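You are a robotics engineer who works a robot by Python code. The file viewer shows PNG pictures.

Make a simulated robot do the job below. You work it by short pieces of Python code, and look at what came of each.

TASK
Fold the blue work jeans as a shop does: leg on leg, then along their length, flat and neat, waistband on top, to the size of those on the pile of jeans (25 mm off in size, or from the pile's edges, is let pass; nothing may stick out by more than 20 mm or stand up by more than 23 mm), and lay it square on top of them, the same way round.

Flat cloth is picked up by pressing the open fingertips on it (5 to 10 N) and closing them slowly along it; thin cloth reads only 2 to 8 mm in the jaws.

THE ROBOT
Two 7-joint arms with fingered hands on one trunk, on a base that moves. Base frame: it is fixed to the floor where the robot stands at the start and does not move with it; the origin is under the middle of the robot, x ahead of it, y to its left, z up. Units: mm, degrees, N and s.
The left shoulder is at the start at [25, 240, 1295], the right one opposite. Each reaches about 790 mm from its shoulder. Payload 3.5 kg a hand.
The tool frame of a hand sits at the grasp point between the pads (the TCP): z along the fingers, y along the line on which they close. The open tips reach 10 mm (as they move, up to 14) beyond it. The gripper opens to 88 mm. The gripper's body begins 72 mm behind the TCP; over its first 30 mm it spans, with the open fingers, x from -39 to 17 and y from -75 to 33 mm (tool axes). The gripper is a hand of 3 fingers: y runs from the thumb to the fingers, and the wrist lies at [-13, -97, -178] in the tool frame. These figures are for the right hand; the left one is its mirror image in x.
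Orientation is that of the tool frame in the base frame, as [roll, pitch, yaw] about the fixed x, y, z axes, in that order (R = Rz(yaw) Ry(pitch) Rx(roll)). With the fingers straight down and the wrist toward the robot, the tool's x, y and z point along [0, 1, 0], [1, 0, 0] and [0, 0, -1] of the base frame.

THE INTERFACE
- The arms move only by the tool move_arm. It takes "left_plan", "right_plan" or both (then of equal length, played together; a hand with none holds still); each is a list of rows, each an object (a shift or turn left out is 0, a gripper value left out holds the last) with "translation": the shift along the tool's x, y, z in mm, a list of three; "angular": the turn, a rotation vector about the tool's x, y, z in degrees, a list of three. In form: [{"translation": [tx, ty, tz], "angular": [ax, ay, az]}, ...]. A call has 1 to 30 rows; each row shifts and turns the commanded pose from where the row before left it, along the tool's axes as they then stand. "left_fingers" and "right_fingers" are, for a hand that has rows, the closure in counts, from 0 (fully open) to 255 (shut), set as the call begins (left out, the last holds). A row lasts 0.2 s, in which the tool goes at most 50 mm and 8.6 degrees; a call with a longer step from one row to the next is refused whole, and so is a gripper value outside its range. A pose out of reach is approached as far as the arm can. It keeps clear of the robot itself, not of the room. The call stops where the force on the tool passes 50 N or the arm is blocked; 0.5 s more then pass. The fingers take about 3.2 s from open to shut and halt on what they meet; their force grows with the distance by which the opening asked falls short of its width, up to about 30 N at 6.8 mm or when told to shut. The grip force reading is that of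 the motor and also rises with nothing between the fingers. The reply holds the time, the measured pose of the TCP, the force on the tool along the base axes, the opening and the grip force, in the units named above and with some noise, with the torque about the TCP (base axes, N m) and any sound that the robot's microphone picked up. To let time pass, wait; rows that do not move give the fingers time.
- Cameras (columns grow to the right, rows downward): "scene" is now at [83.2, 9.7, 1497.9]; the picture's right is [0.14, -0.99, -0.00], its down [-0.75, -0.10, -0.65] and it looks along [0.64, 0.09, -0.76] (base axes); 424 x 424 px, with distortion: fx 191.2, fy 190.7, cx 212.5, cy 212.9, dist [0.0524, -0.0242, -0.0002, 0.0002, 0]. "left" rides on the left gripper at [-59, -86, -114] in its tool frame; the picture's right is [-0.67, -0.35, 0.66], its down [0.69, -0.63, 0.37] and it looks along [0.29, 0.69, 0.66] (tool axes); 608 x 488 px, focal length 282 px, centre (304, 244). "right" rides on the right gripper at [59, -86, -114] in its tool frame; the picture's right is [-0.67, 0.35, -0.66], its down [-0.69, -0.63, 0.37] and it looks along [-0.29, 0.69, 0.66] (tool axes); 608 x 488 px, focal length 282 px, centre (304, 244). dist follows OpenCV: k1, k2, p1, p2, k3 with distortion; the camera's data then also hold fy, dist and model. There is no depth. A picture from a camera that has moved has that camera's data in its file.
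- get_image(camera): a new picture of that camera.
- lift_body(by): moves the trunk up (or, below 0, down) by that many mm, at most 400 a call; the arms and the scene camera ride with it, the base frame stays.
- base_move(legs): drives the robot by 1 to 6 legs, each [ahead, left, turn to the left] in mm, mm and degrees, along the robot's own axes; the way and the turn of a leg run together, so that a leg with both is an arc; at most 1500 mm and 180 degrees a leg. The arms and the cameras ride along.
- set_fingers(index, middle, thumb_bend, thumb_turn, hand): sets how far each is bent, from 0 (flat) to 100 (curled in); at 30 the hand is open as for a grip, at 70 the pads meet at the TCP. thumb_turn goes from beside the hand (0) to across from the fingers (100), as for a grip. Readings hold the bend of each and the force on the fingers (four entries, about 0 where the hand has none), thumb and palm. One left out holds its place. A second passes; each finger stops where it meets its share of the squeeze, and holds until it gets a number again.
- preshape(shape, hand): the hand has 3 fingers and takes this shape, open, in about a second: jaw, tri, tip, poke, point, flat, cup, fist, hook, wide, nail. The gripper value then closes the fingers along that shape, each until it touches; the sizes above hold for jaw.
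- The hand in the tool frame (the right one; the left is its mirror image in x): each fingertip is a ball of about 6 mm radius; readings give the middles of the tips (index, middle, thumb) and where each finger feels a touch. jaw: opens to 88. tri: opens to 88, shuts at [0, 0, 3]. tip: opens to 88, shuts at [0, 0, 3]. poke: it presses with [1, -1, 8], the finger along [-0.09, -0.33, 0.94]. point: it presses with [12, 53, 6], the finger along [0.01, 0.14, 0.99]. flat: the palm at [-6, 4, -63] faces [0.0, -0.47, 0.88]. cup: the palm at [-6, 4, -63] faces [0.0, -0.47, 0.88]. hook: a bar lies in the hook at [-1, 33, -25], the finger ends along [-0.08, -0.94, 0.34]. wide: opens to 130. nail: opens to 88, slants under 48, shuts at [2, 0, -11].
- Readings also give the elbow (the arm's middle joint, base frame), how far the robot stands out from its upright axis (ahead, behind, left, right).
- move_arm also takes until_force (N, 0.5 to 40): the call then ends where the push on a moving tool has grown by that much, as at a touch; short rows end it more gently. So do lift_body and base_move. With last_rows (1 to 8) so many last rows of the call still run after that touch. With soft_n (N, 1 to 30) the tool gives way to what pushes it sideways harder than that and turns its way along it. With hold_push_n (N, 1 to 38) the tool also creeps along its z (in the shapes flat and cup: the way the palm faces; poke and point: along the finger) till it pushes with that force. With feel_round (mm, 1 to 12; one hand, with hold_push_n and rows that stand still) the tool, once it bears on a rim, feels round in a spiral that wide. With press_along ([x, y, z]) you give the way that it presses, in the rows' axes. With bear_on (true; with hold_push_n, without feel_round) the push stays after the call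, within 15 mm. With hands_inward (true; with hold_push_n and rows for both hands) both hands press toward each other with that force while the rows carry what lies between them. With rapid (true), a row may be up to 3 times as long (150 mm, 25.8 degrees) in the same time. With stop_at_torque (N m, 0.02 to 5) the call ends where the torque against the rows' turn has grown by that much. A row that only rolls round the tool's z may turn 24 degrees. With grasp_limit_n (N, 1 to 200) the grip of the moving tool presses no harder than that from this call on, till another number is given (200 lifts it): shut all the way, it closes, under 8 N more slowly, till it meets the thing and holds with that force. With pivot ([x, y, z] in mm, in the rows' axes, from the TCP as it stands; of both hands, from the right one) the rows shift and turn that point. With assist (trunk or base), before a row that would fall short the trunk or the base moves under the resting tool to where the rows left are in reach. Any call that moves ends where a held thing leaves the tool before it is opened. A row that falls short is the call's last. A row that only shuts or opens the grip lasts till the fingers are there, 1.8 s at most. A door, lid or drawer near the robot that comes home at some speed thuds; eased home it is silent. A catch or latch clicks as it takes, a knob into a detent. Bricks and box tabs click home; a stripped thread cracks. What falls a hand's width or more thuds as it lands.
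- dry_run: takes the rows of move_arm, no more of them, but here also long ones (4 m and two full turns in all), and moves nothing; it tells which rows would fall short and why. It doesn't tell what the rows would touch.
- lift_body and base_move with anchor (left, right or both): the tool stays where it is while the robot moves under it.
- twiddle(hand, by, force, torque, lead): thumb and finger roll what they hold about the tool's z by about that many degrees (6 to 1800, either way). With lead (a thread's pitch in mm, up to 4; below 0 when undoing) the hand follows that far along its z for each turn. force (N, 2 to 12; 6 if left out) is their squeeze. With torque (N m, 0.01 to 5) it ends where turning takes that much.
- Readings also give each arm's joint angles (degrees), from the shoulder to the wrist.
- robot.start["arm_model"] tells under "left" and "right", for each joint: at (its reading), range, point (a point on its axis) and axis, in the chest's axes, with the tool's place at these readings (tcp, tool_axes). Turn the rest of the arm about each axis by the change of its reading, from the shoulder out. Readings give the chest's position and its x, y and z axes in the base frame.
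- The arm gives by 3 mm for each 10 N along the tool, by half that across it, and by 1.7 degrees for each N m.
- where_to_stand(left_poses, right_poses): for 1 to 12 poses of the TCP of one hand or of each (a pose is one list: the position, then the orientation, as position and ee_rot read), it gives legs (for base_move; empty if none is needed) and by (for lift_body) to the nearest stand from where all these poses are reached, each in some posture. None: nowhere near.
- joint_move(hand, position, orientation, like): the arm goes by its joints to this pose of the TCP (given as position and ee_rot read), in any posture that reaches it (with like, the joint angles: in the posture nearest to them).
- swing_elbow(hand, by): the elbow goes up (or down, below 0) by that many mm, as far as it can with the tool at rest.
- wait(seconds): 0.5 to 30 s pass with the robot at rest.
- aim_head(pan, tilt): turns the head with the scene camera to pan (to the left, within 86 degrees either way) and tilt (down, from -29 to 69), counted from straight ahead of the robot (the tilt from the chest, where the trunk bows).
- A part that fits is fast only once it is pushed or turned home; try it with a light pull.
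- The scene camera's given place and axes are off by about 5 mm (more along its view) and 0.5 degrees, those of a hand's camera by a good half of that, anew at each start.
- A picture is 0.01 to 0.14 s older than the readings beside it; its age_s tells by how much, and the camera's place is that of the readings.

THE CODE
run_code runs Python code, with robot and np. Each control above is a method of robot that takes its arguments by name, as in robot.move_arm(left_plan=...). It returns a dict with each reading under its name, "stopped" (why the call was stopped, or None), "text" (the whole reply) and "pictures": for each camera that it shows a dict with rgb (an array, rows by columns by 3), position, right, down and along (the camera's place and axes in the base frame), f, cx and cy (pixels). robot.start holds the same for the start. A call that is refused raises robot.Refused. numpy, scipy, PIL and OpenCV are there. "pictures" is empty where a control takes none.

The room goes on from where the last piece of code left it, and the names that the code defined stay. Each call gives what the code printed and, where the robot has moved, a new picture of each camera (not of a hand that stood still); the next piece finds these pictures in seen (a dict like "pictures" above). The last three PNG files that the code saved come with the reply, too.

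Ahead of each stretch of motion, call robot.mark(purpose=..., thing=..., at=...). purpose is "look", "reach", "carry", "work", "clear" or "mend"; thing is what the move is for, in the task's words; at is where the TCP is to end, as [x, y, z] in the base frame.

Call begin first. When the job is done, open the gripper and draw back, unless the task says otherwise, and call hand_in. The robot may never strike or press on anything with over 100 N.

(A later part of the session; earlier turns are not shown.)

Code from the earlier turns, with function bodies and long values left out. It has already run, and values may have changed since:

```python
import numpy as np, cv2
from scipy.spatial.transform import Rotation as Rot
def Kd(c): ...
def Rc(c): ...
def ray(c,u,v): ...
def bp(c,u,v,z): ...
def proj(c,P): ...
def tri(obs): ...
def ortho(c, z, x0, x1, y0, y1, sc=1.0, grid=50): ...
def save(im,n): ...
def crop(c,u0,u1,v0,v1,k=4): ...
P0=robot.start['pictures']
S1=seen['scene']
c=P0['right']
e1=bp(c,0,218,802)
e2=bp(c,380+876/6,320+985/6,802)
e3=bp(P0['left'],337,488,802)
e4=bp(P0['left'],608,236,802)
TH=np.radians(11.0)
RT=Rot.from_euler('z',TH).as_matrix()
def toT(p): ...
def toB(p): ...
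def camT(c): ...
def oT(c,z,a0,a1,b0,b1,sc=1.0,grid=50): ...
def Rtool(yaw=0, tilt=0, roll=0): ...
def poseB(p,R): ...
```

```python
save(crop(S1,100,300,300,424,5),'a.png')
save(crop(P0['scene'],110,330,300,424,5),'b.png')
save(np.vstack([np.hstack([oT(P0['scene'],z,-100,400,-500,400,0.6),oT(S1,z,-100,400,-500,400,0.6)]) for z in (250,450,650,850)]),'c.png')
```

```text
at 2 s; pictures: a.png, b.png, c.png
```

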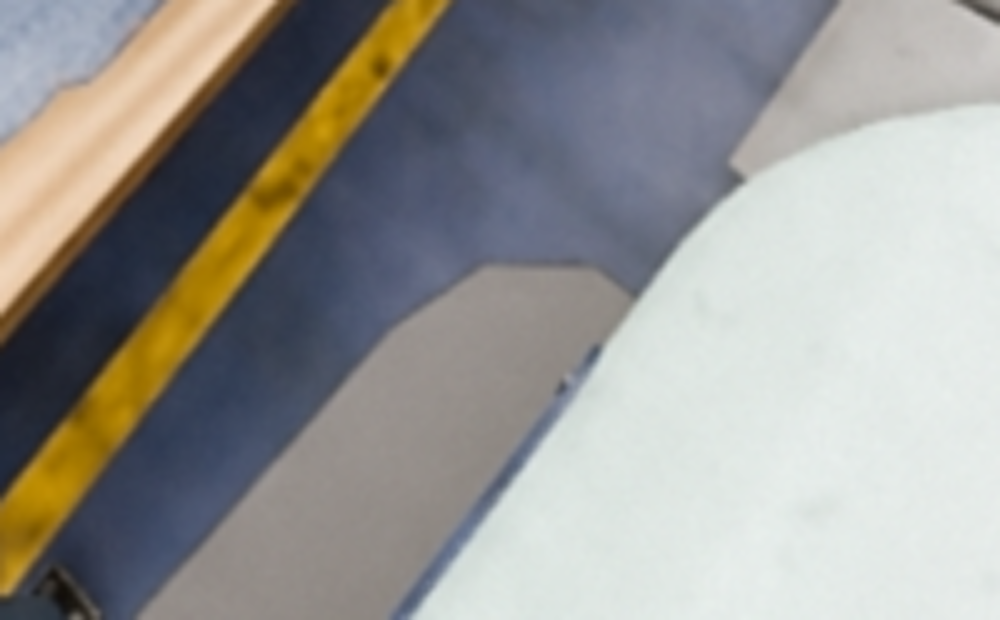

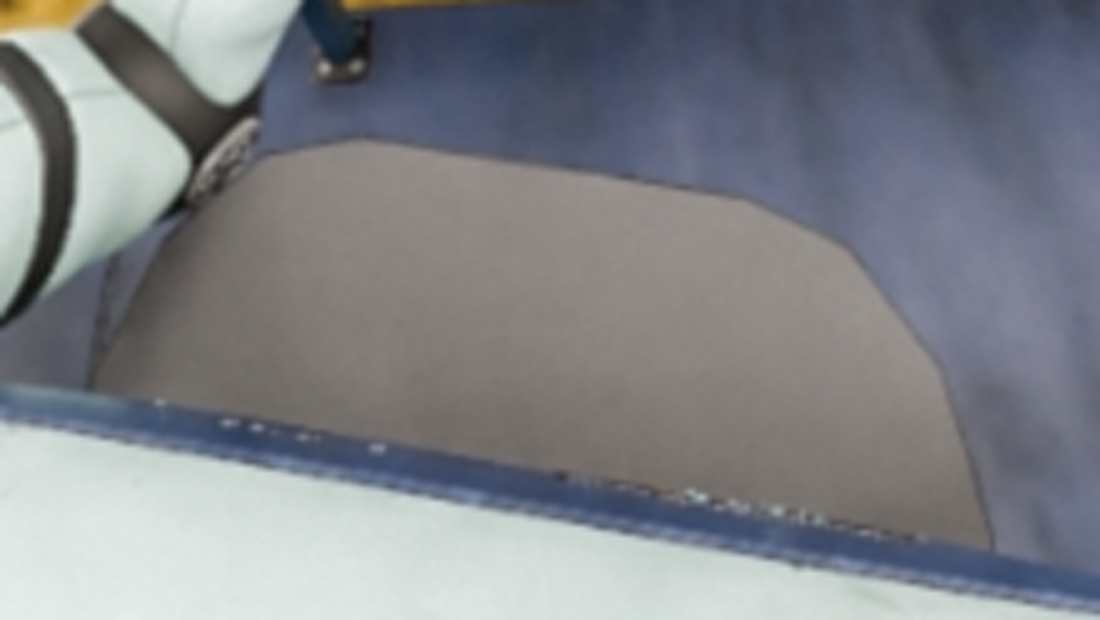

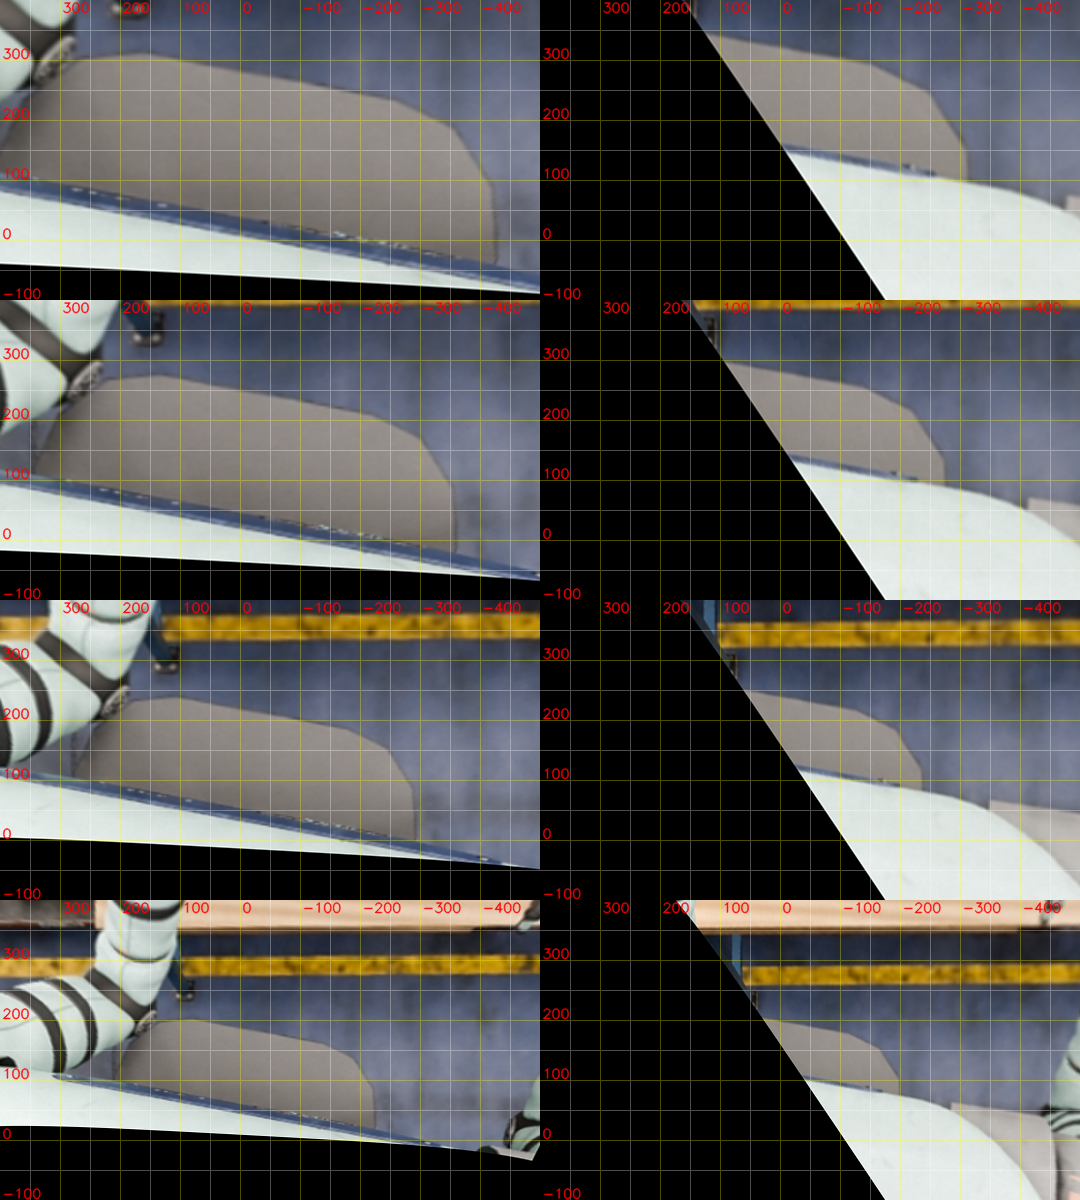

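```python
print(tri([(P0['scene'],745/5+110,198/5+300),(S1,390/5+100,330/5+300)]))
print(tri([(P0['scene'],848/5+110,247/5+300),(S1,485/5+100,264/5+300)]))
print(tri([(P0['scene'],940/5+110,362/5+300),(S1,592/5+100,264/5+300)]))
AM=robot.start['arm_model']
def fk(side,q,full=False):
    m=AM[side]; R=np.eye(3); t=np.zeros(3); pts=[];axs=[]
    for i in range(7):
        ax=np.array(m['axis'][i]); ax=ax/np.linalg.norm(ax); p=np.array(m['point'][i])
        pts.append(R@p+t); axs.append(R@ax)
        Ri=cv2.Rodrigues(ax*np.radians(q[i]-m['at'][i]))[0]
        t=R@(p-Ri@p)+t; R=R@Ri
    P=R@np.array(m['tcp'])+t; Rt=R@np.array(m['tool_axes']).T
    return (P,Rt,np.array(pts),np.array(axs)) if full else (P,Rt)
for sd in ('left','right'):
    P,Rt,pts,axs=fk(sd,[0,0,0,0,0,0,0],True); print(sd,np.round(P),'\n',np.round(Rt,2),'\n',np.round(pts),'\n',np.round(axs,2))
for z in (812,1000,1200):
  for a in (900,950,1000,1050,1100,1150,1200):
    r=robot.where_to_stand(right_poses=[poseB([a,-600,z],Rtool(0,45))])
    L=r.get('legs')
    print(z,a,None if not L else (np.round(toT([L[0][0],L[0][1],0])),L),r.get('by'))
```

```text
(array([ 156.85980976,  -72.91933547, 1034.65172435]), [array([ 0.2, -0.8]), array([0.3, 0.8])])
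(array([ 146.75541523, -112.43248508, 1033.34186186]), [array([ 0.2, -0.8]), array([0.3, 0.7])])
(array([ 116.79907079, -143.45983724, 1030.22636037]), [array([ 0.1, -0.8]), array([0.3, 0.7])])
left [  10.  228. -786.] 
 [[ 0.   0.8 -0.6]
 [ 1.  -0.  -0. ]
 [-0.  -0.6 -0.8]] 
 [[  38.  174.    1.]
 [  38.  242.    1.]
 [  38.  241.  -89.]
 [  68.  241. -300.]
 [  39.  241. -392.]
 [  39.  241. -586.]
 [  39.  241. -641.]] 
 [[ 0.   -0.96 -0.29]
 [ 1.   -0.    0.  ]
 [-0.    0.    1.  ]
 [-0.   -1.    0.  ]
 [-0.    0.    1.  ]
 [-0.   -0.87  0.5 ]
 [-0.    0.    1.  ]]
right [  10. -227. -786.] 
 [[ 0.   0.8 -0.6]
 [ 1.  -0.  -0. ]
 [-0.  -0.6 -0.8]] 
 [[  38. -172.    1.]
 [  38. -239.    1.]
 [  38. -239.  -89.]
 [  67. -239. -300.]
 [  39. -240. -391.]
 [  39. -240. -586.]
 [  39. -240. -641.]] 
 [[-0.   -0.96  0.3 ]
 [-1.    0.   -0.  ]
 [ 0.   -0.   -1.  ]
 [-0.   -1.    0.  ]
 [ 0.   -0.   -1.  ]
 [ 0.   -0.87 -0.5 ]
 [ 0.   -0.   -1.  ]]
812 900 (array([ 192., -190.,    0.]), [[225.0, -150.0, 0.0]]) -300.0
812 950 (array([ 192., -190.,    0.]), [[225.0, -150.0, 0.0], [0.0, 0.0, 15.0]]) -300.0
812 1000 (array([ 178., -264.,    0.]), [[225.0, -225.0, 0.0], [0.0, 0.0, 30.0]]) -300.0
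812 1050 (array([ 237., -352.,    0.]), [[300.0, -300.0, 0.0], [0.0, 0.0, 60.0]]) -200.0
812 1100 (array([ 223., -425.,    0.]), [[300.0, -375.0, 0.0], [0.0, 0.0, 60.0]]) -200.0
812 1150 (array([ 237., -352.,    0.]), [[300.0, -300.0, 0.0], [0.0, 0.0, 60.0]]) -200.0
812 1200 None None
1000 900 (array([ 280., -131.,    0.]), [[300.0, -75.0, 0.0]]) -200.0
1000 950 (array([ 280., -131.,    0.]), [[300.0, -75.0, 0.0], [0.0, 0.0, 15.0]]) -200.0
1000 1000 (array([ 252., -278.,    0.]), [[300.0, -225.0, 0.0], [0.0, 0.0, 15.0]]) -200.0
1000 1050 (array([ 252., -278.,    0.]), [[300.0, -225.0, 0.0], [0.0, 0.0, 30.0]]) -200.0
1000 1100 (array([ 237., -352.,    0.]), [[300.0, -300.0, 0.0], [0.0, 0.0, 60.0]]) -200.0
1000 1150 (array([ 237., -352.,    0.]), [[300.0, -300.0, 0.0], [0.0, 0.0, 60.0]]) -200.0
1000 1200 (array([ 223., -425.,    0.]), [[300.0, -375.0, 0.0], [0.0, 0.0, 60.0]]) -200.0
1200 900 (array([ 266., -204.,    0.]), [[300.0, -150.0, 0.0]]) -200.0
1200 950 (array([ 266., -204.,    0.]), [[300.0, -150.0, 0.0], [0.0, 0.0, 15.0]]) -200.0
1200 1000 (array([ 266., -204.,    0.]), [[300.0, -150.0, 0.0], [0.0, 0.0, 30.0]]) -200.0
1200 1050 (array([ 237., -352.,    0.]), [[300.0, -300.0, 0.0], [0.0, 0.0, 60.0]]) -200.0
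1200 1100 (array([ 223., -425.,    0.]), [[300.0, -375.0, 0.0], [0.0, 0.0, 60.0]]) -200.0
1200 1150 (array([ 237., -352.,    0.]), [[300.0, -300.0, 0.0], [0.0, 0.0, 60.0]]) -200.0
1200 1200 None None
at 2 s; pictures: scene
```

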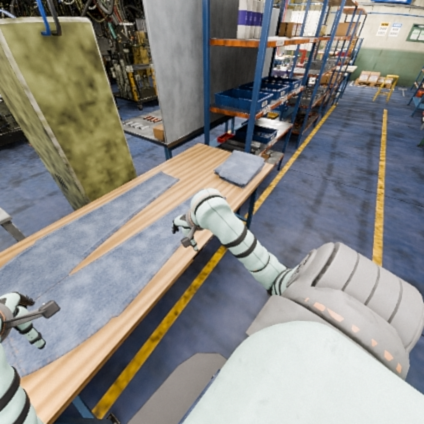

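```python
LAST={}
def upd(r):
    LAST.update({k:v for k,v in r.items() if k!='pictures'}); return r
def state(r=None):
    r=r or LAST
    for sd in ('left','right'):
        R=RT.T@Rot.from_euler('xyz',r[sd+'_ee_rot'],degrees=True).as_matrix()
        print(sd,'T',np.round(toT(r[sd+'_position']),1),'y',np.round(R[:,1],2),'z',np.round(R[:,2],2),'F',np.round(toT(r[sd+'_wrist_force']),1),'open',r[sd+'_opening'],'grip',r[sd+'_finger_force'],'q',r[sd+'_joint angles'],'elb',np.round(toT(r[sd+'_elbow'])))
    x,y,h=r['robot x, y, heading']
    print('t',r['time'],'base T',np.round(toT([x,y,0])[:2],1),round(h-11,1),'chest T',np.round(toT(r['chest position']),1),'chest z ax',np.round(toT(r['chest axes'][2]),3),'out',r['stands out'],'trunk',r['trunk travel left (down, up)'],'stopped',r['stopped'])
def drive_to(a,b,hd=0,**kw):
    x,y,h=LAST['robot x, y, heading']
    g=toB([a,b,0])[:2]-[x,y]; dth=hd+11-h
    m=np.radians(h+dth/2); c,s_=np.cos(m),np.sin(m)
    d=np.array([c*g[0]+s_*g[1],-s_*g[0]+c*g[1]])/np.sinc(np.radians(dth/2)/np.pi)
    return upd(robot.base_move(legs=[[float(d[0]),float(d[1]),float(dth)]],**kw))
upd(robot.start)
robot.mark(purpose='reach',thing='blue work jeans',at=list(toB([512,-650,1049])))
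r=drive_to(130,-370,0); state()
S2=robot.get_image(camera='scene')['pictures']['scene']
```

```text
left T [ 523.5 -283.4 1093.1] y [1.   0.01 0.  ] z [ 0. -0. -1.] F [ 0.9 -2.1  0.9] open 87.7 grip 0.1 q [26.1, -9.1, -19.3, 127.3, 54.2, -161.6, 87.9] elb [ 288. -192. 1034.]
right T [ 510.7 -641.6 1051. ] y [ 1.    0.01 -0.  ] z [ 0. -0. -1.] F [ 0.1 -0.9  0.6] open 87.7 grip 0.1 q [9.5, 26.4, 3.4, 135.4, 71.4, -130.8, 66.1] elb [ 222. -738. 1031.]
t 4.2 base T [ 126.6 -364. ] 0.4 chest T [ 104.7 -363.5 1293. ] chest z ax [0.022 0.002 1.   ] out [460.0, 240.0, 310.0, 440.0] trunk [-368.0, 87.0] stopped None
at 4 s; pictures: scene, right, left
```

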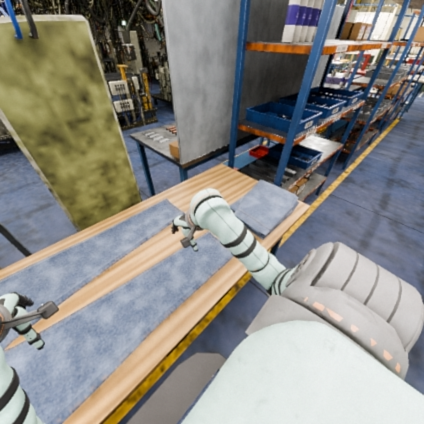

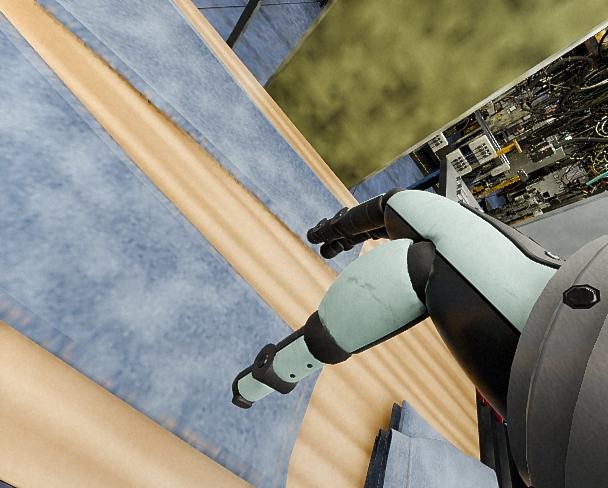

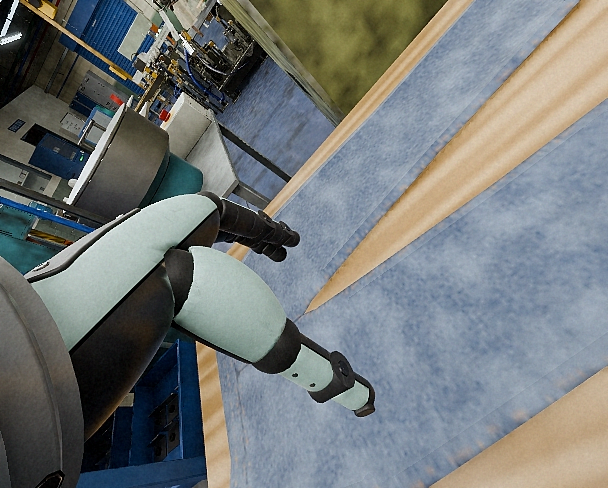

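```python
P1=dict(seen)
save(crop(P1['right'],340,520,370,488,7),'a.png')
save(np.vstack([oT(P1['left'],804,350,1120,-1450,300,0.85),oT(P1['right'],804,350,1120,-1450,300,0.85)]),'b.png')
save(np.hstack([oT(P1['scene'],837,350,850,-1450,-950,1.5),oT(P1['right'],837,350,850,-1450,-950,1.5)]),'c.png')
```

```text
at 4 s; pictures: a.png, b.png, c.png
```

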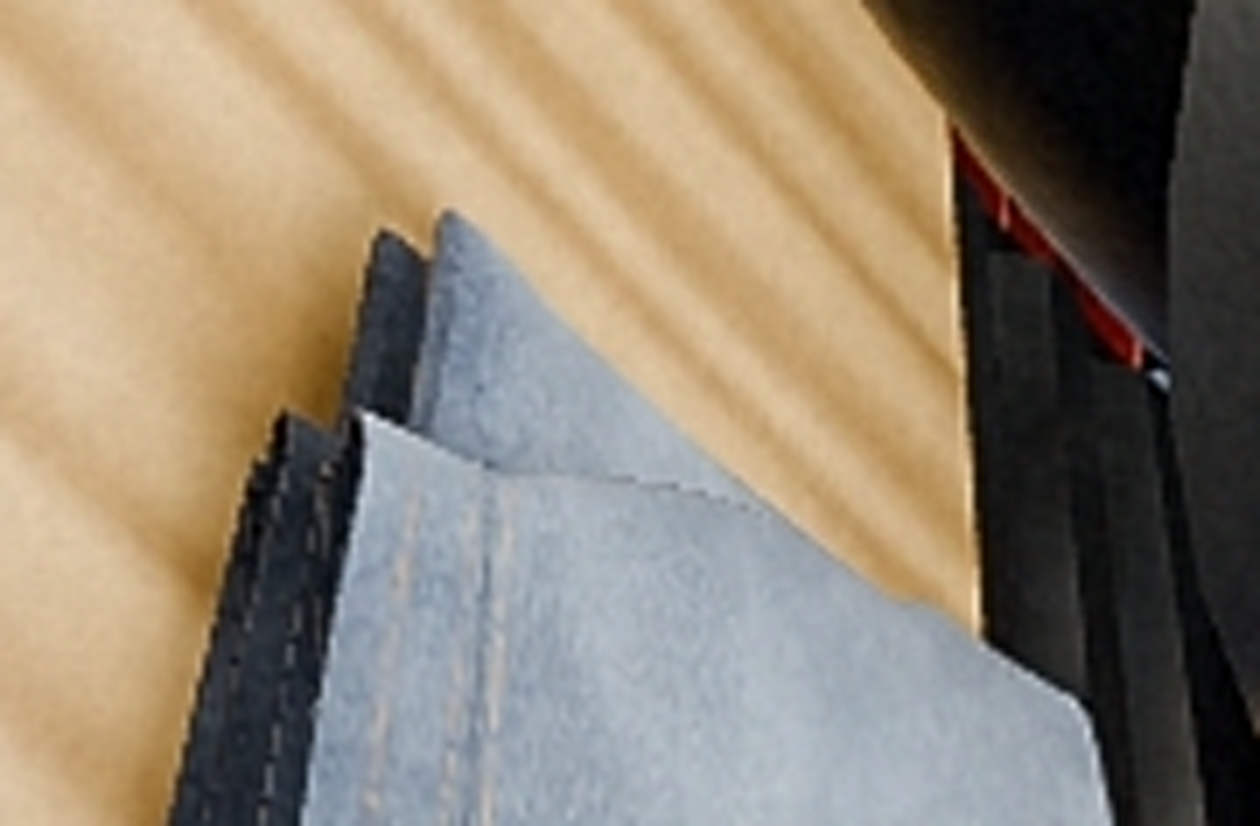

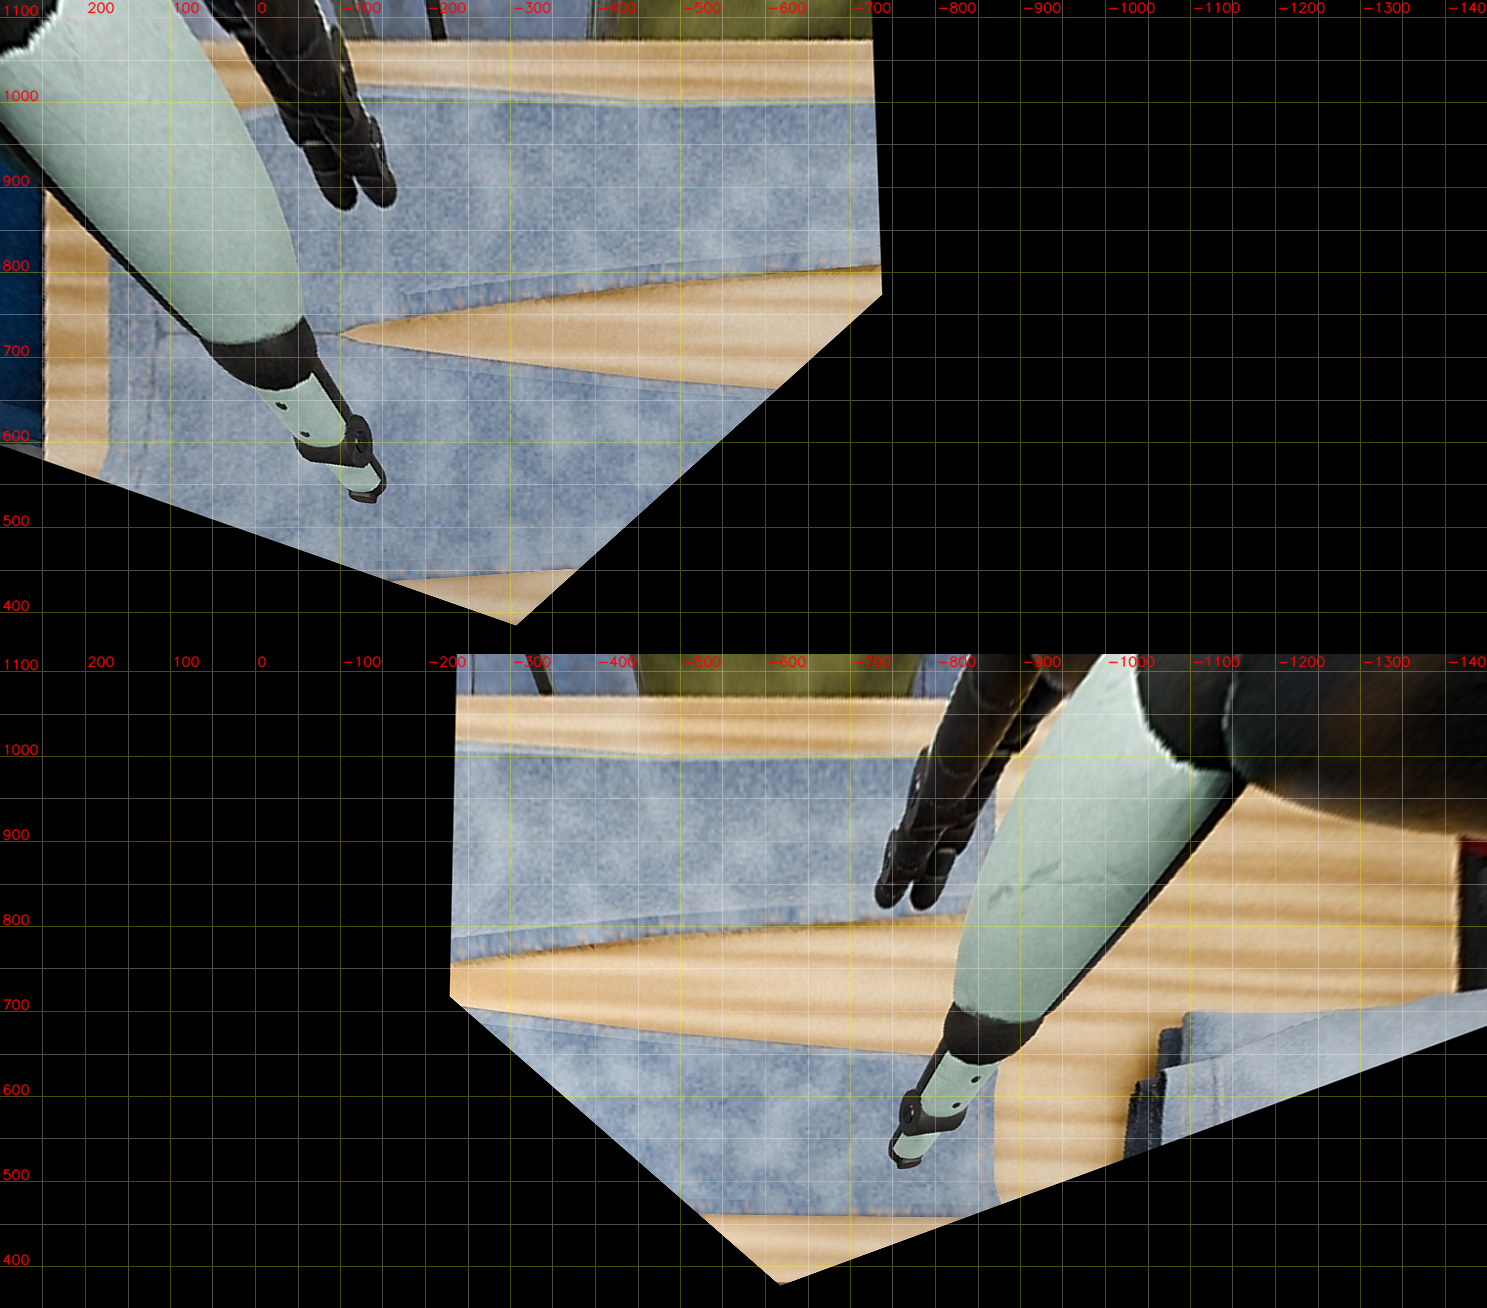

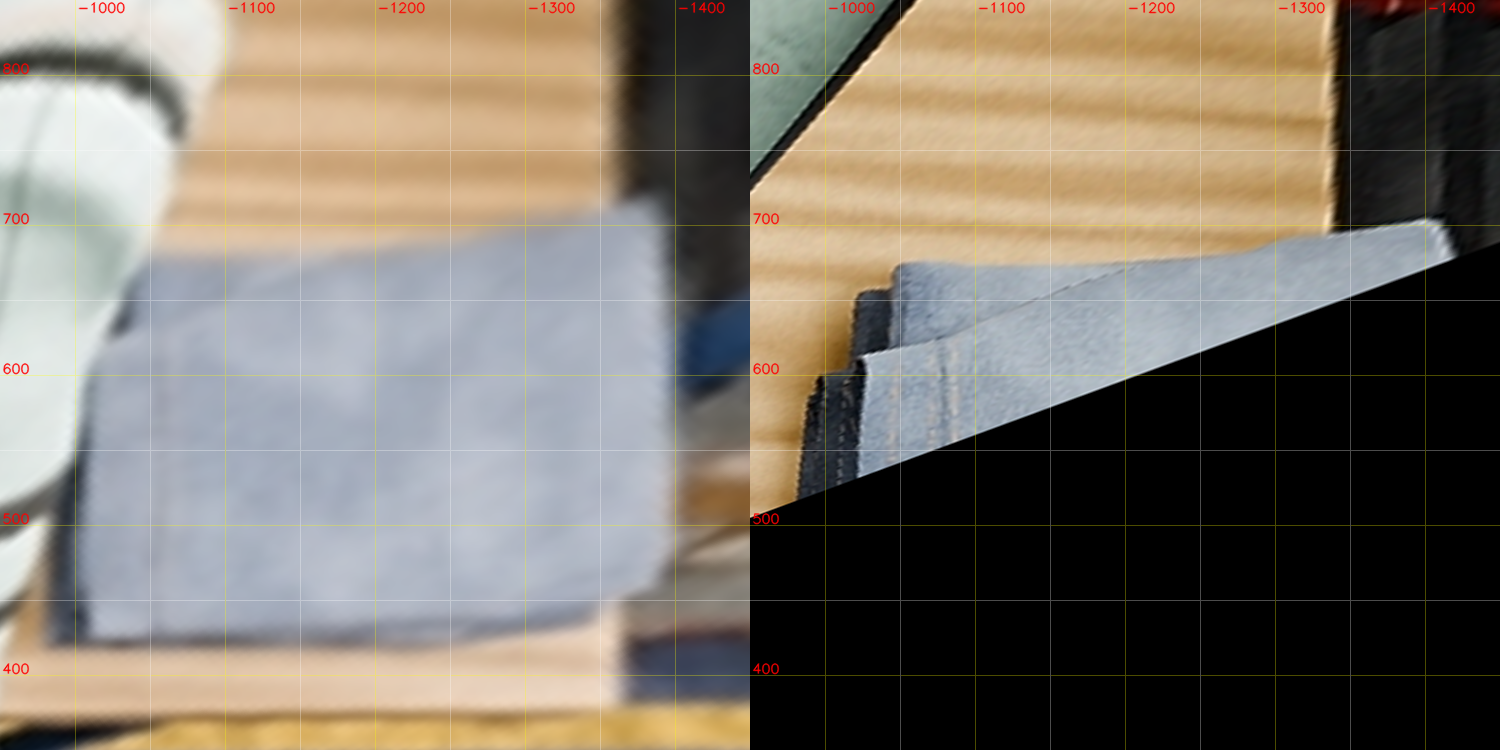

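```python
from scipy.optimize import least_squares
from scipy.interpolate import CubicSpline, PchipInterpolator
from scipy.spatial.transform import RotationSpline, Slerp
def cur(sd):
    return toT(LAST[sd+'_position']), RT.T@Rot.from_euler('xyz',LAST[sd+'_ee_rot'],degrees=True).as_matrix()
def RO(yaw,fwd=0,left=0):
    # fingers down with tool y at heading yaw; then lean fingers toward +a by fwd, toward +b by left
    return Rot.from_euler('x',left,degrees=True).as_matrix()@Rot.from_euler('y',-fwd,degrees=True).as_matrix()@Rtool(yaw)
def sample(p0,R0,wps,n,ease=True,ts=None):
    P=np.array([p0]+[w[0] for w in wps],float); Rs=Rot.from_matrix([R0]+[w[1] for w in wps])
    if ts is None:
        d=np.linalg.norm(np.diff(P,axis=0),axis=1)+3*np.degrees((Rs[:-1].inv()*Rs[1:]).magnitude())+1e-3
        ts=np.r_[0,np.cumsum(d)]/d.sum()
    u=np.arange(1,n+1)/n
    if ease: u=0.5*u+0.5*(3*u**2-2*u**3)
    u=np.clip(u,0,1); ts=np.array(ts,float); ts[-1]=1
    pp=PchipInterpolator(ts,P)(u); rr=Slerp(ts,Rs)(u).as_matrix()
    return list(zip(pp,rr))
def rows(p0,R0,poses):
    out=[];p,R=np.array(p0,float),R0
    for q,Q in poses:
        out.append({'translation':[float(x) for x in R.T@(q-p)],'angular':[float(x) for x in Rot.from_matrix(R.T@Q).as_rotvec(degrees=True)]}); p,R=q,Q
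    return out
def plan(L=None,Rr=None,v=40,w=7.5,n=None,ease=True,ts=None):
    W={k:x for k,x in (('left',L),('right',Rr)) if x}
    for m in ([n] if n else range(1,61)):
        pl={k+'_plan':rows(*cur(k),sample(*cur(k),x,m,ease,ts)) for k,x in W.items()}
        if n or all(np.linalg.norm(r['translation'])<=v and np.linalg.norm(r['angular'])<=w for p in pl.values() for r in p): return pl
def go(L=None,Rr=None,v=40,w=7.5,n=None,ease=True,ts=None,**kw):
    pl=plan(L,Rr,v,w,n,ease,ts); r=upd(robot.move_arm(**pl,**kw)); return r
def dry(L=None,Rr=None,**kw):
    pl=plan(L,Rr,**kw); r=robot.dry_run(**pl); print(len(list(pl.values())[0]),'rows:',r['text']); return r
def chest_now():
    return toT(LAST['chest position']), RT.T@np.array(LAST['chest axes']).T
def ik(sd,p,R,ch,q0=None,wq=0.01):
    cp,cR=ch; pt=cR.T@(np.array(p)-cp); Rt=cR.T@R
    rg=np.array(AM[sd]['range']); q0=np.array(q0 if q0 is not None else LAST[sd+'_joint angles'],float)
    q0=np.clip(q0,rg[:,0]+1.1,rg[:,1]-1.1)
    def f(q):
        P,Q=fk(sd,q); return np.r_[P-pt,300*cv2.Rodrigues(Rt.T@Q)[0].ravel(),wq*(q-q0)]
    s=least_squares(f,q0,bounds=(rg[:,0]+1,rg[:,1]-1),max_nfev=60)
    P,Q,pts,_=fk(sd,s.x,True)
    return s.x,np.linalg.norm(s.fun[:6]),cp+cR@pts[3]
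ch=chest_now()
for sd in ('left','right'):
    P,Q=fk(sd,LAST[sd+'_joint angles']); print(ch[0]+ch[1]@P,cur(sd)[0])
print(ik('left',[513,72,812],RO(66),ch)); print(ik('right',[480,-814,812],RO(-90),ch))
dry([([513,72,1000],RO(66))],[([480,-814,1000],RO(-90))])
for ca,cz in ((175,1093),(175,1000),(230,1000)):
  for f in (30,45,60):
    c2=(np.array([ca,-366,cz]),np.eye(3))
    print(ca,cz,f,[np.round(x) for x in ik('left',[950,50,835],RO(90,f),c2)],[np.round(x) for x in ik('right',[965,-785,835],RO(-90,f),c2)])
```

```text
[ 521.8403875  -282.94961336 1094.84989868] [ 523.54299632 -283.40363618 1093.1       ]
[ 508.95566452 -640.7562049  1052.97424115] [ 510.65416518 -641.62588288 1051.        ]
(array([  2.19353713,  22.76079328,  -2.77701462,  90.55734763,
        15.35266156, -93.04619304, 100.58264701]), np.float64(0.0034072526063152722), array([ 175.83538365,   -7.3364498 , 1014.67870289]))
(array([   2.67996832,   14.14021786,    7.42696731,   89.59151761,
         11.51055866, -107.47747785,  117.7070805 ]), np.float64(0.002907041263406498), array([ 182.71603082, -679.63899759, 1003.77056522]))
16 rows: every row is in reach
left fingertips at the last pose, as now bent (base frame): [[507.0, 213.0, 1000.0], [493.0, 218.0, 999.0], [479.0, 118.0, 1001.0]]
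right fingertips at the last pose, as now bent (base frame): [[641.0, -757.0, 998.0], [628.0, -760.0, 997.0], [617.0, -660.0, 999.0]]
175 1093 30 [array([ 71.,  22., -14.,  11.,   7., -64., 128.]), np.float64(41.0), array([ 525.,  -88., 1045.])] [array([ 71.,  19.,  24.,  11., -29., -60., 123.]), np.float64(55.0), array([ 525., -644., 1046.])]
175 1093 45 [array([ 68.,  20.,   8.,  11., -25., -50., 137.]), np.float64(18.0), array([ 521.,  -87., 1029.])] [array([ 69.,  18.,  32.,  11., -48., -47., 133.]), np.float64(32.0), array([ 521., -646., 1030.])]
175 1093 60 [array([ 64.,  18.,  11.,  11., -49., -38., 158.]), np.float64(6.0), array([ 515.,  -86., 1007.])] [array([ 66.,  16.,  46.,  11., -83., -33., 154.]), np.float64(21.0), array([ 515., -646., 1010.])]
175 1000 30 [array([ 79.,  24.,  -5.,  11.,   4., -72., 124.]), np.float64(30.0), array([532., -88., 998.])] [array([ 79.,  23.,  10.,  11., -10., -70., 121.]), np.float64(44.0), array([ 532., -644.,  998.])]
175 1000 45 [array([ 76.,  23.,  -2.,  11.,  -8., -59., 132.]), np.float64(2.0), array([530., -87., 983.])] [array([ 76.,  22.,  19.,  11., -28., -56., 129.]), np.float64(16.0), array([ 530., -645.,  983.])]
175 1000 60 [array([ 60.,  25.,  -7.,  38.,  -8., -60., 145.]), np.float64(0.0), array([503., -56., 900.])] [array([ 68.,  25., -15.,  20.,  -9., -50., 149.]), np.float64(0.0), array([ 520., -658.,  943.])]
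230 1000 30 [array([ 65.,  30., -14.,  41.,  26., -96., 132.]), np.float64(0.0), array([567., -44., 936.])] [array([ 72.,  28., -14.,  26.,  20., -85., 127.]), np.float64(0.0), array([ 579., -665.,  968.])]
230 1000 45 [array([ 53.,  25.,  -1.,  59.,   9., -88., 133.]), np.float64(0.0), array([540., -42., 871.])] [array([ 57.,  23.,   3.,  51.,   3., -82., 130.]), np.float64(0.0), array([ 551., -676.,  886.])]
230 1000 60 [array([ 45.,  22.,   2.,  67.,  -5., -73., 138.]), np.float64(0.0), array([514., -44., 831.])] [array([ 48.,  20.,   6.,  60., -10., -68., 135.]), np.float64(0.0), array([ 526., -674.,  843.])]
at 4 s; pictures: scene
```

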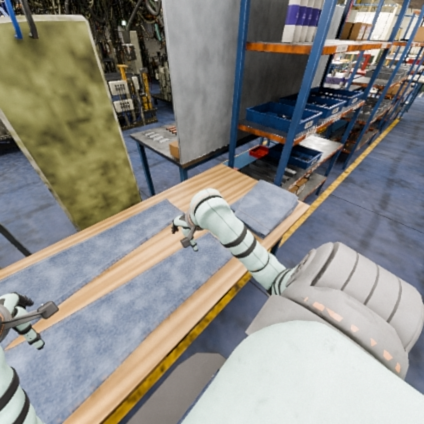

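```python
robot.mark(purpose='reach',thing='near leg of the jeans, outer edge at hip and hem',at=list(toB([480,-814,900])))
r=go([([513,72,1110],RO(66))],[([480,-814,1110],RO(-90))],left_fingers=75,right_fingers=75); state()
PA=r['pictures']; print(PA.keys())
robot.aim_head(pan=0,tilt=55)
r=upd(robot.lift_body(by=-190)); state()
```

```text
left T [ 522.9 -268.8 1094.7] y [ 1.    0.06 -0.  ] z [-0.  0. -1.] F [ 1.2 -0.4  0.9] open 65.3 grip 0.1 q [25.1, -10.6, -16.6, 128.8, 53.0, -164.0, 87.4] elb [ 282. -199. 1033.]
right T [ 507.8 -657.8 1056.3] y [ 0.99 -0.13  0.  ] z [ 0. -0. -1.] F [-0.1 -1.4 -0.2] open 65.4 grip 0.0 q [9.7, 26.4, 4.1, 136.7, 71.3, -136.5, 75.0] elb [ 223. -738. 1032.]
t 5.8 base T [ 126.4 -363.9] 0.4 chest T [ 105.9 -366.7 1293. ] chest z ax [ 0.023 -0.001  1.   ] out [460.0, 240.0, 310.0, 440.0] trunk [-368.0, 87.0] stopped None
dict_keys([])
left T [ 531.8 -268.1  844.5] y [ 0.98  0.06 -0.16] z [-0.16  0.   -0.99] F [ 2.3  0.7 -0.7] open 65.4 grip 0.1 q [24.5, -8.0, -18.1, 128.3, 53.0, -161.4, 88.1] elb [ 286. -186.  826.]
right T [ 508.4 -656.3  855.8] y [ 0.99 -0.13 -0.05] z [-0.05  0.   -1.  ] F [-0.8 -1.9 -0.3] open 65.4 grip 0.0 q [9.5, 51.3, -2.4, 143.3, 74.3, -120.2, 88.9] elb [ 234. -837.  917.]
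t 10.2 base T [ 126.3 -363.9] 0.4 chest T [ 151.8 -365.7 1114.7] chest z ax [0.18  0.001 0.984] out [470.0, 240.0, 310.0, 550.0] trunk [-193.0, 262.0] stopped the arm was blocked (arm near the robot's body); the commanded pose is now the measured one
at 10 s; pictures: scene, right, left
```

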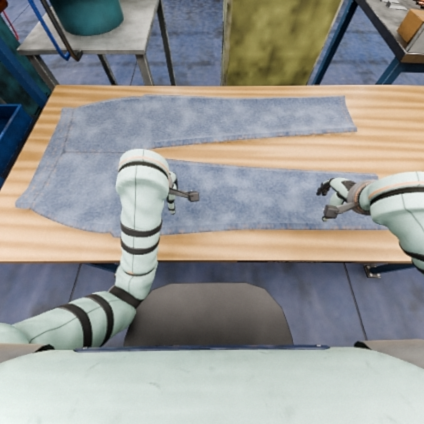

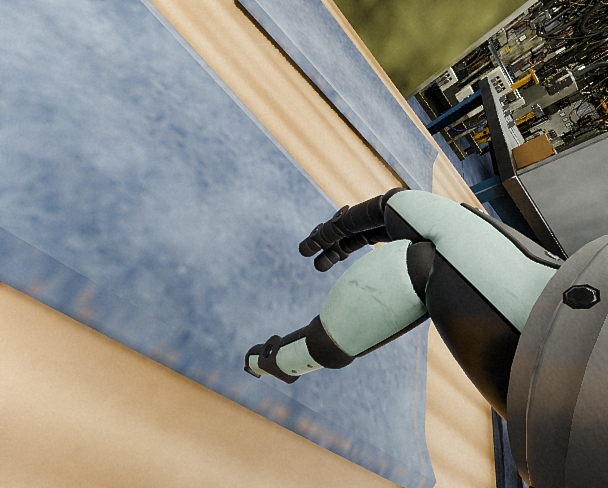

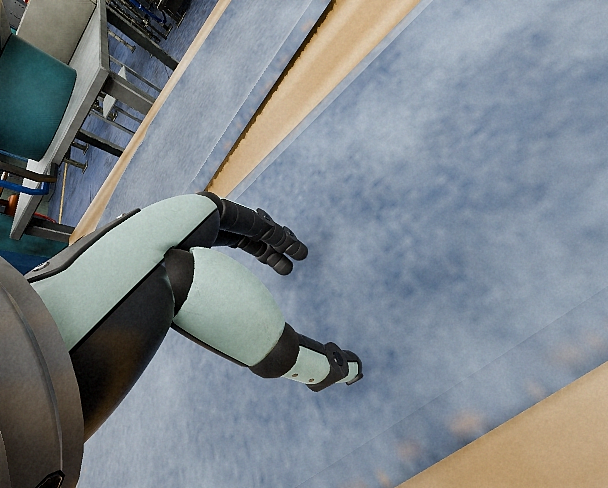

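```python
print(LAST['text'][-600:])
P2=dict(seen); c=camT(P2['scene'])
print([np.round(bp(c,210,283,z)) for z in (800,830,855,880)])
save(np.vstack([oT(P2['scene'],804,300,1120,-1100,300,1.0)]),'a.png')
def simik(sd,wps,n=12,ch=None,q=None,start=None):
    ch=ch or chest_now(); q=q if q is not None else LAST[sd+'_joint angles']
    for p,R in sample(*(start or cur(sd)),wps,n,False):
        q,e,el=ik(sd,p,R,ch,q,0.3); print(sd,np.round(p),np.round(q),round(e,1),np.round(el))
Lw=[([560,-150,870],RO(10,10)),([513,72,900],RO(66))]; Rw=[([530,-720,870],RO(-25,5)),([480,-814,900],RO(-90))]
simik('left',Lw,8); simik('right',Rw,8)
dry(Lw,Rw)
```

```text
.9], [-9.1, 37.1, 3.2], [0.1, -37.6, 3.4]]
right_joint angles: [9.5, 51.3, -2.4, 143.3, 74.3, -120.2, 88.9]
right_elbow: [389.1, -777.0, 917.0]
the left upper arm leant on something, up to 9 N
trunk travel left (down, up): [-193.0, 262.0]
robot x, y, heading: [193.4, -333.1, 11.4]
stands out: [470.0, 240.0, 310.0, 550.0]
chest position: [218.8, -330.0, 1114.7]
chest axes: [[0.9644, 0.1943, -0.1796], [-0.1974, 0.9803, 0.0006], [0.1761, 0.0349, 0.9837]]
head pan, tilt: [0.0, 54.9]
stops so far: 1
stopped: the arm was blocked (arm near the robot's body); the commanded pose is now the measured one
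[array([ 320., -359.,  800.]), array([ 318., -359.,  830.]), array([ 316., -359.,  855.]), array([ 314., -360.,  880.])]
left [ 548. -220.  856.] [  24.    4.  -16.  134.   52. -150.   85.] 1.1 [ 292. -122.  822.]
left [ 558. -174.  866.] [  21.   15.  -14.  138.   48. -136.   81.] 1.3 [282. -59. 826.]
left [ 560. -130.  873.] [  18.   20.   -8.  140.   46. -131.   81.] 0.5 [267. -33. 830.]
left [558. -87. 880.] [  19.   16.   -0.  140.   47. -139.   84.] 0.8 [269. -48. 826.]
left [553. -45. 887.] [  21.   12.    8.  138.   48. -148.   87.] 0.8 [280. -67. 824.]
left [545.  -5. 892.] [  24.    8.   17.  137.   47. -155.   88.] 0.7 [295. -83. 826.]
left [532.  35. 897.] [  28.    6.   25.  135.   45. -160.   90.] 0.5 [312. -92. 831.]
left [513.  72. 900.] [  31.    6.   33.  133.   41. -163.   90.] 0.6 [328. -95. 838.]
right [ 522. -686.  862.] [   7.   51.    2.  141.   70. -118.   89.] 0.4 [ 221. -836.  916.]
right [ 529. -712.  868.] [   5.   50.    5.  140.   65. -117.   92.] 0.2 [ 211. -835.  914.]
right [ 530. -734.  874.] [   6.   49.    7.  139.   66. -125.  102.] 0.8 [ 214. -833.  912.]
right [ 527. -754.  879.] [   8.   49.    7.  138.   72. -138.  117.] 1.9 [ 225. -832.  912.]
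right [ 522. -773.  885.] [  10.   54.    6.  136.   84. -149.  138.] 3.0 [ 234. -848.  934.]
right [ 512. -789.  890.] [  10.   69.    1.  134.   97. -151.  161.] 2.8 [ 240. -882.  997.]
right [ 499. -803.  895.] [  12.   87.   -8.  132.  102. -135.  171.] 6.7 [ 245. -902. 1091.]
right [ 480. -814.  900.] [  16.  107.  -19.  131.  104. -113.  171.] 20.5 [ 243. -893. 1187.]
16 rows: every row is in reach
left fingertips at the last pose, as now bent (base frame): [[506.0, 203.0, 894.0], [493.0, 206.0, 895.0], [485.0, 132.0, 895.0]]
right fingertips at the last pose, as now bent (base frame): [[642.0, -744.0, 895.0], [628.0, -746.0, 896.0], [623.0, -672.0, 895.0]]
at 10 s; pictures: scene, a.png
```

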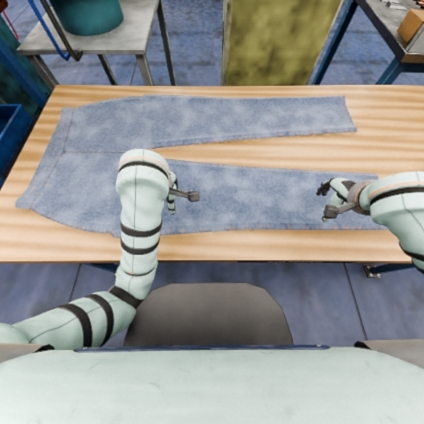

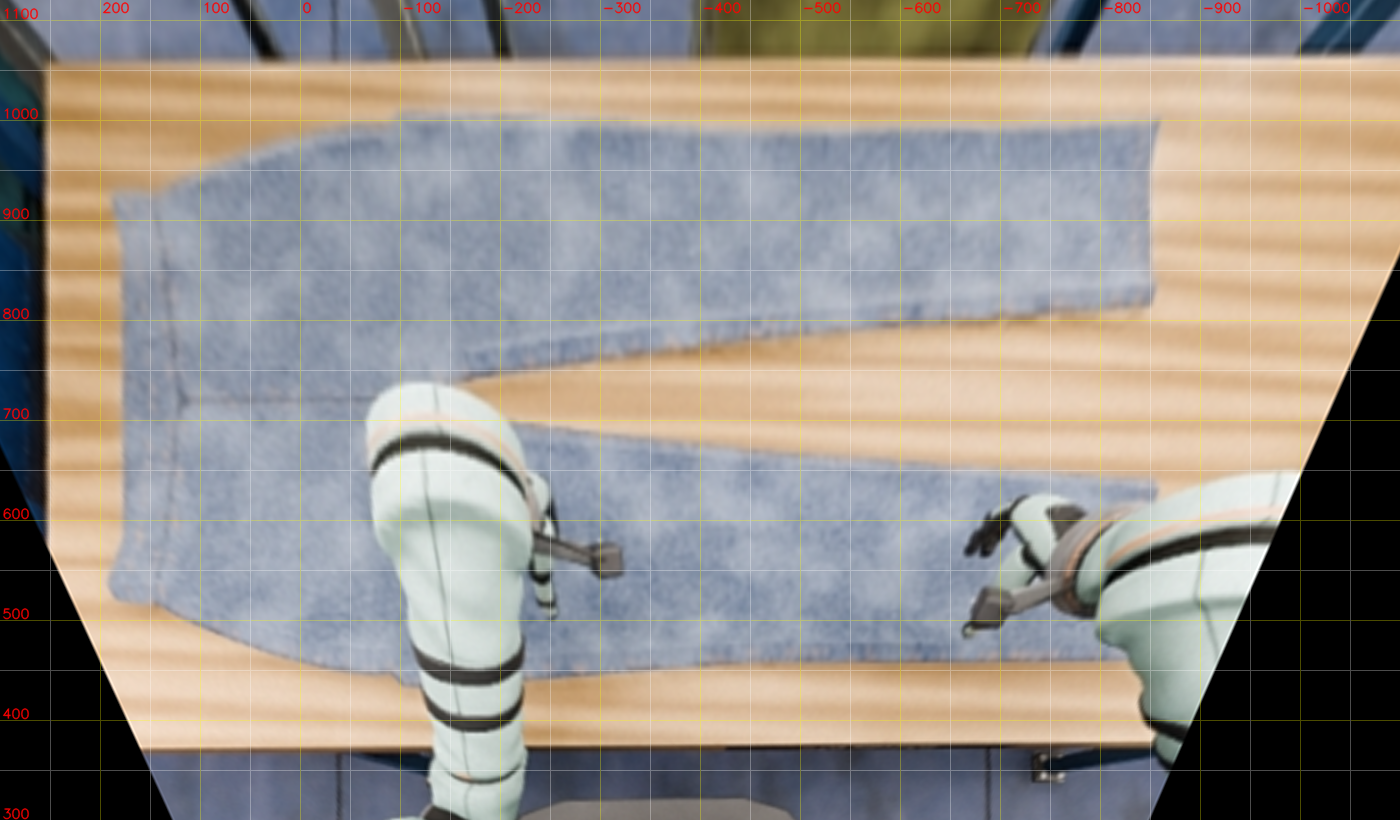

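```python
print({a:np.round(b,3) for a,b in camT(P2['scene']).items() if a in('position','along')})
save(crop(P2['scene'],100,320,240,370,6),'a.png')
save(np.vstack([np.hstack([oT(P2['scene'],z,100,420,-620,-120,1.0,50) for z in zz]) for zz in ((650,750,800),(850,900,950))]),'b.png')
c0=P0['scene']; save(ortho(c0,1033,-30,290,-250,250,1.0),'c.png')
```

```text
{'position': array([ 280.091, -365.051, 1292.6  ]), 'along': array([ 0.419,  0.003, -0.908])}
at 10 s; pictures: a.png, b.png, c.png
```

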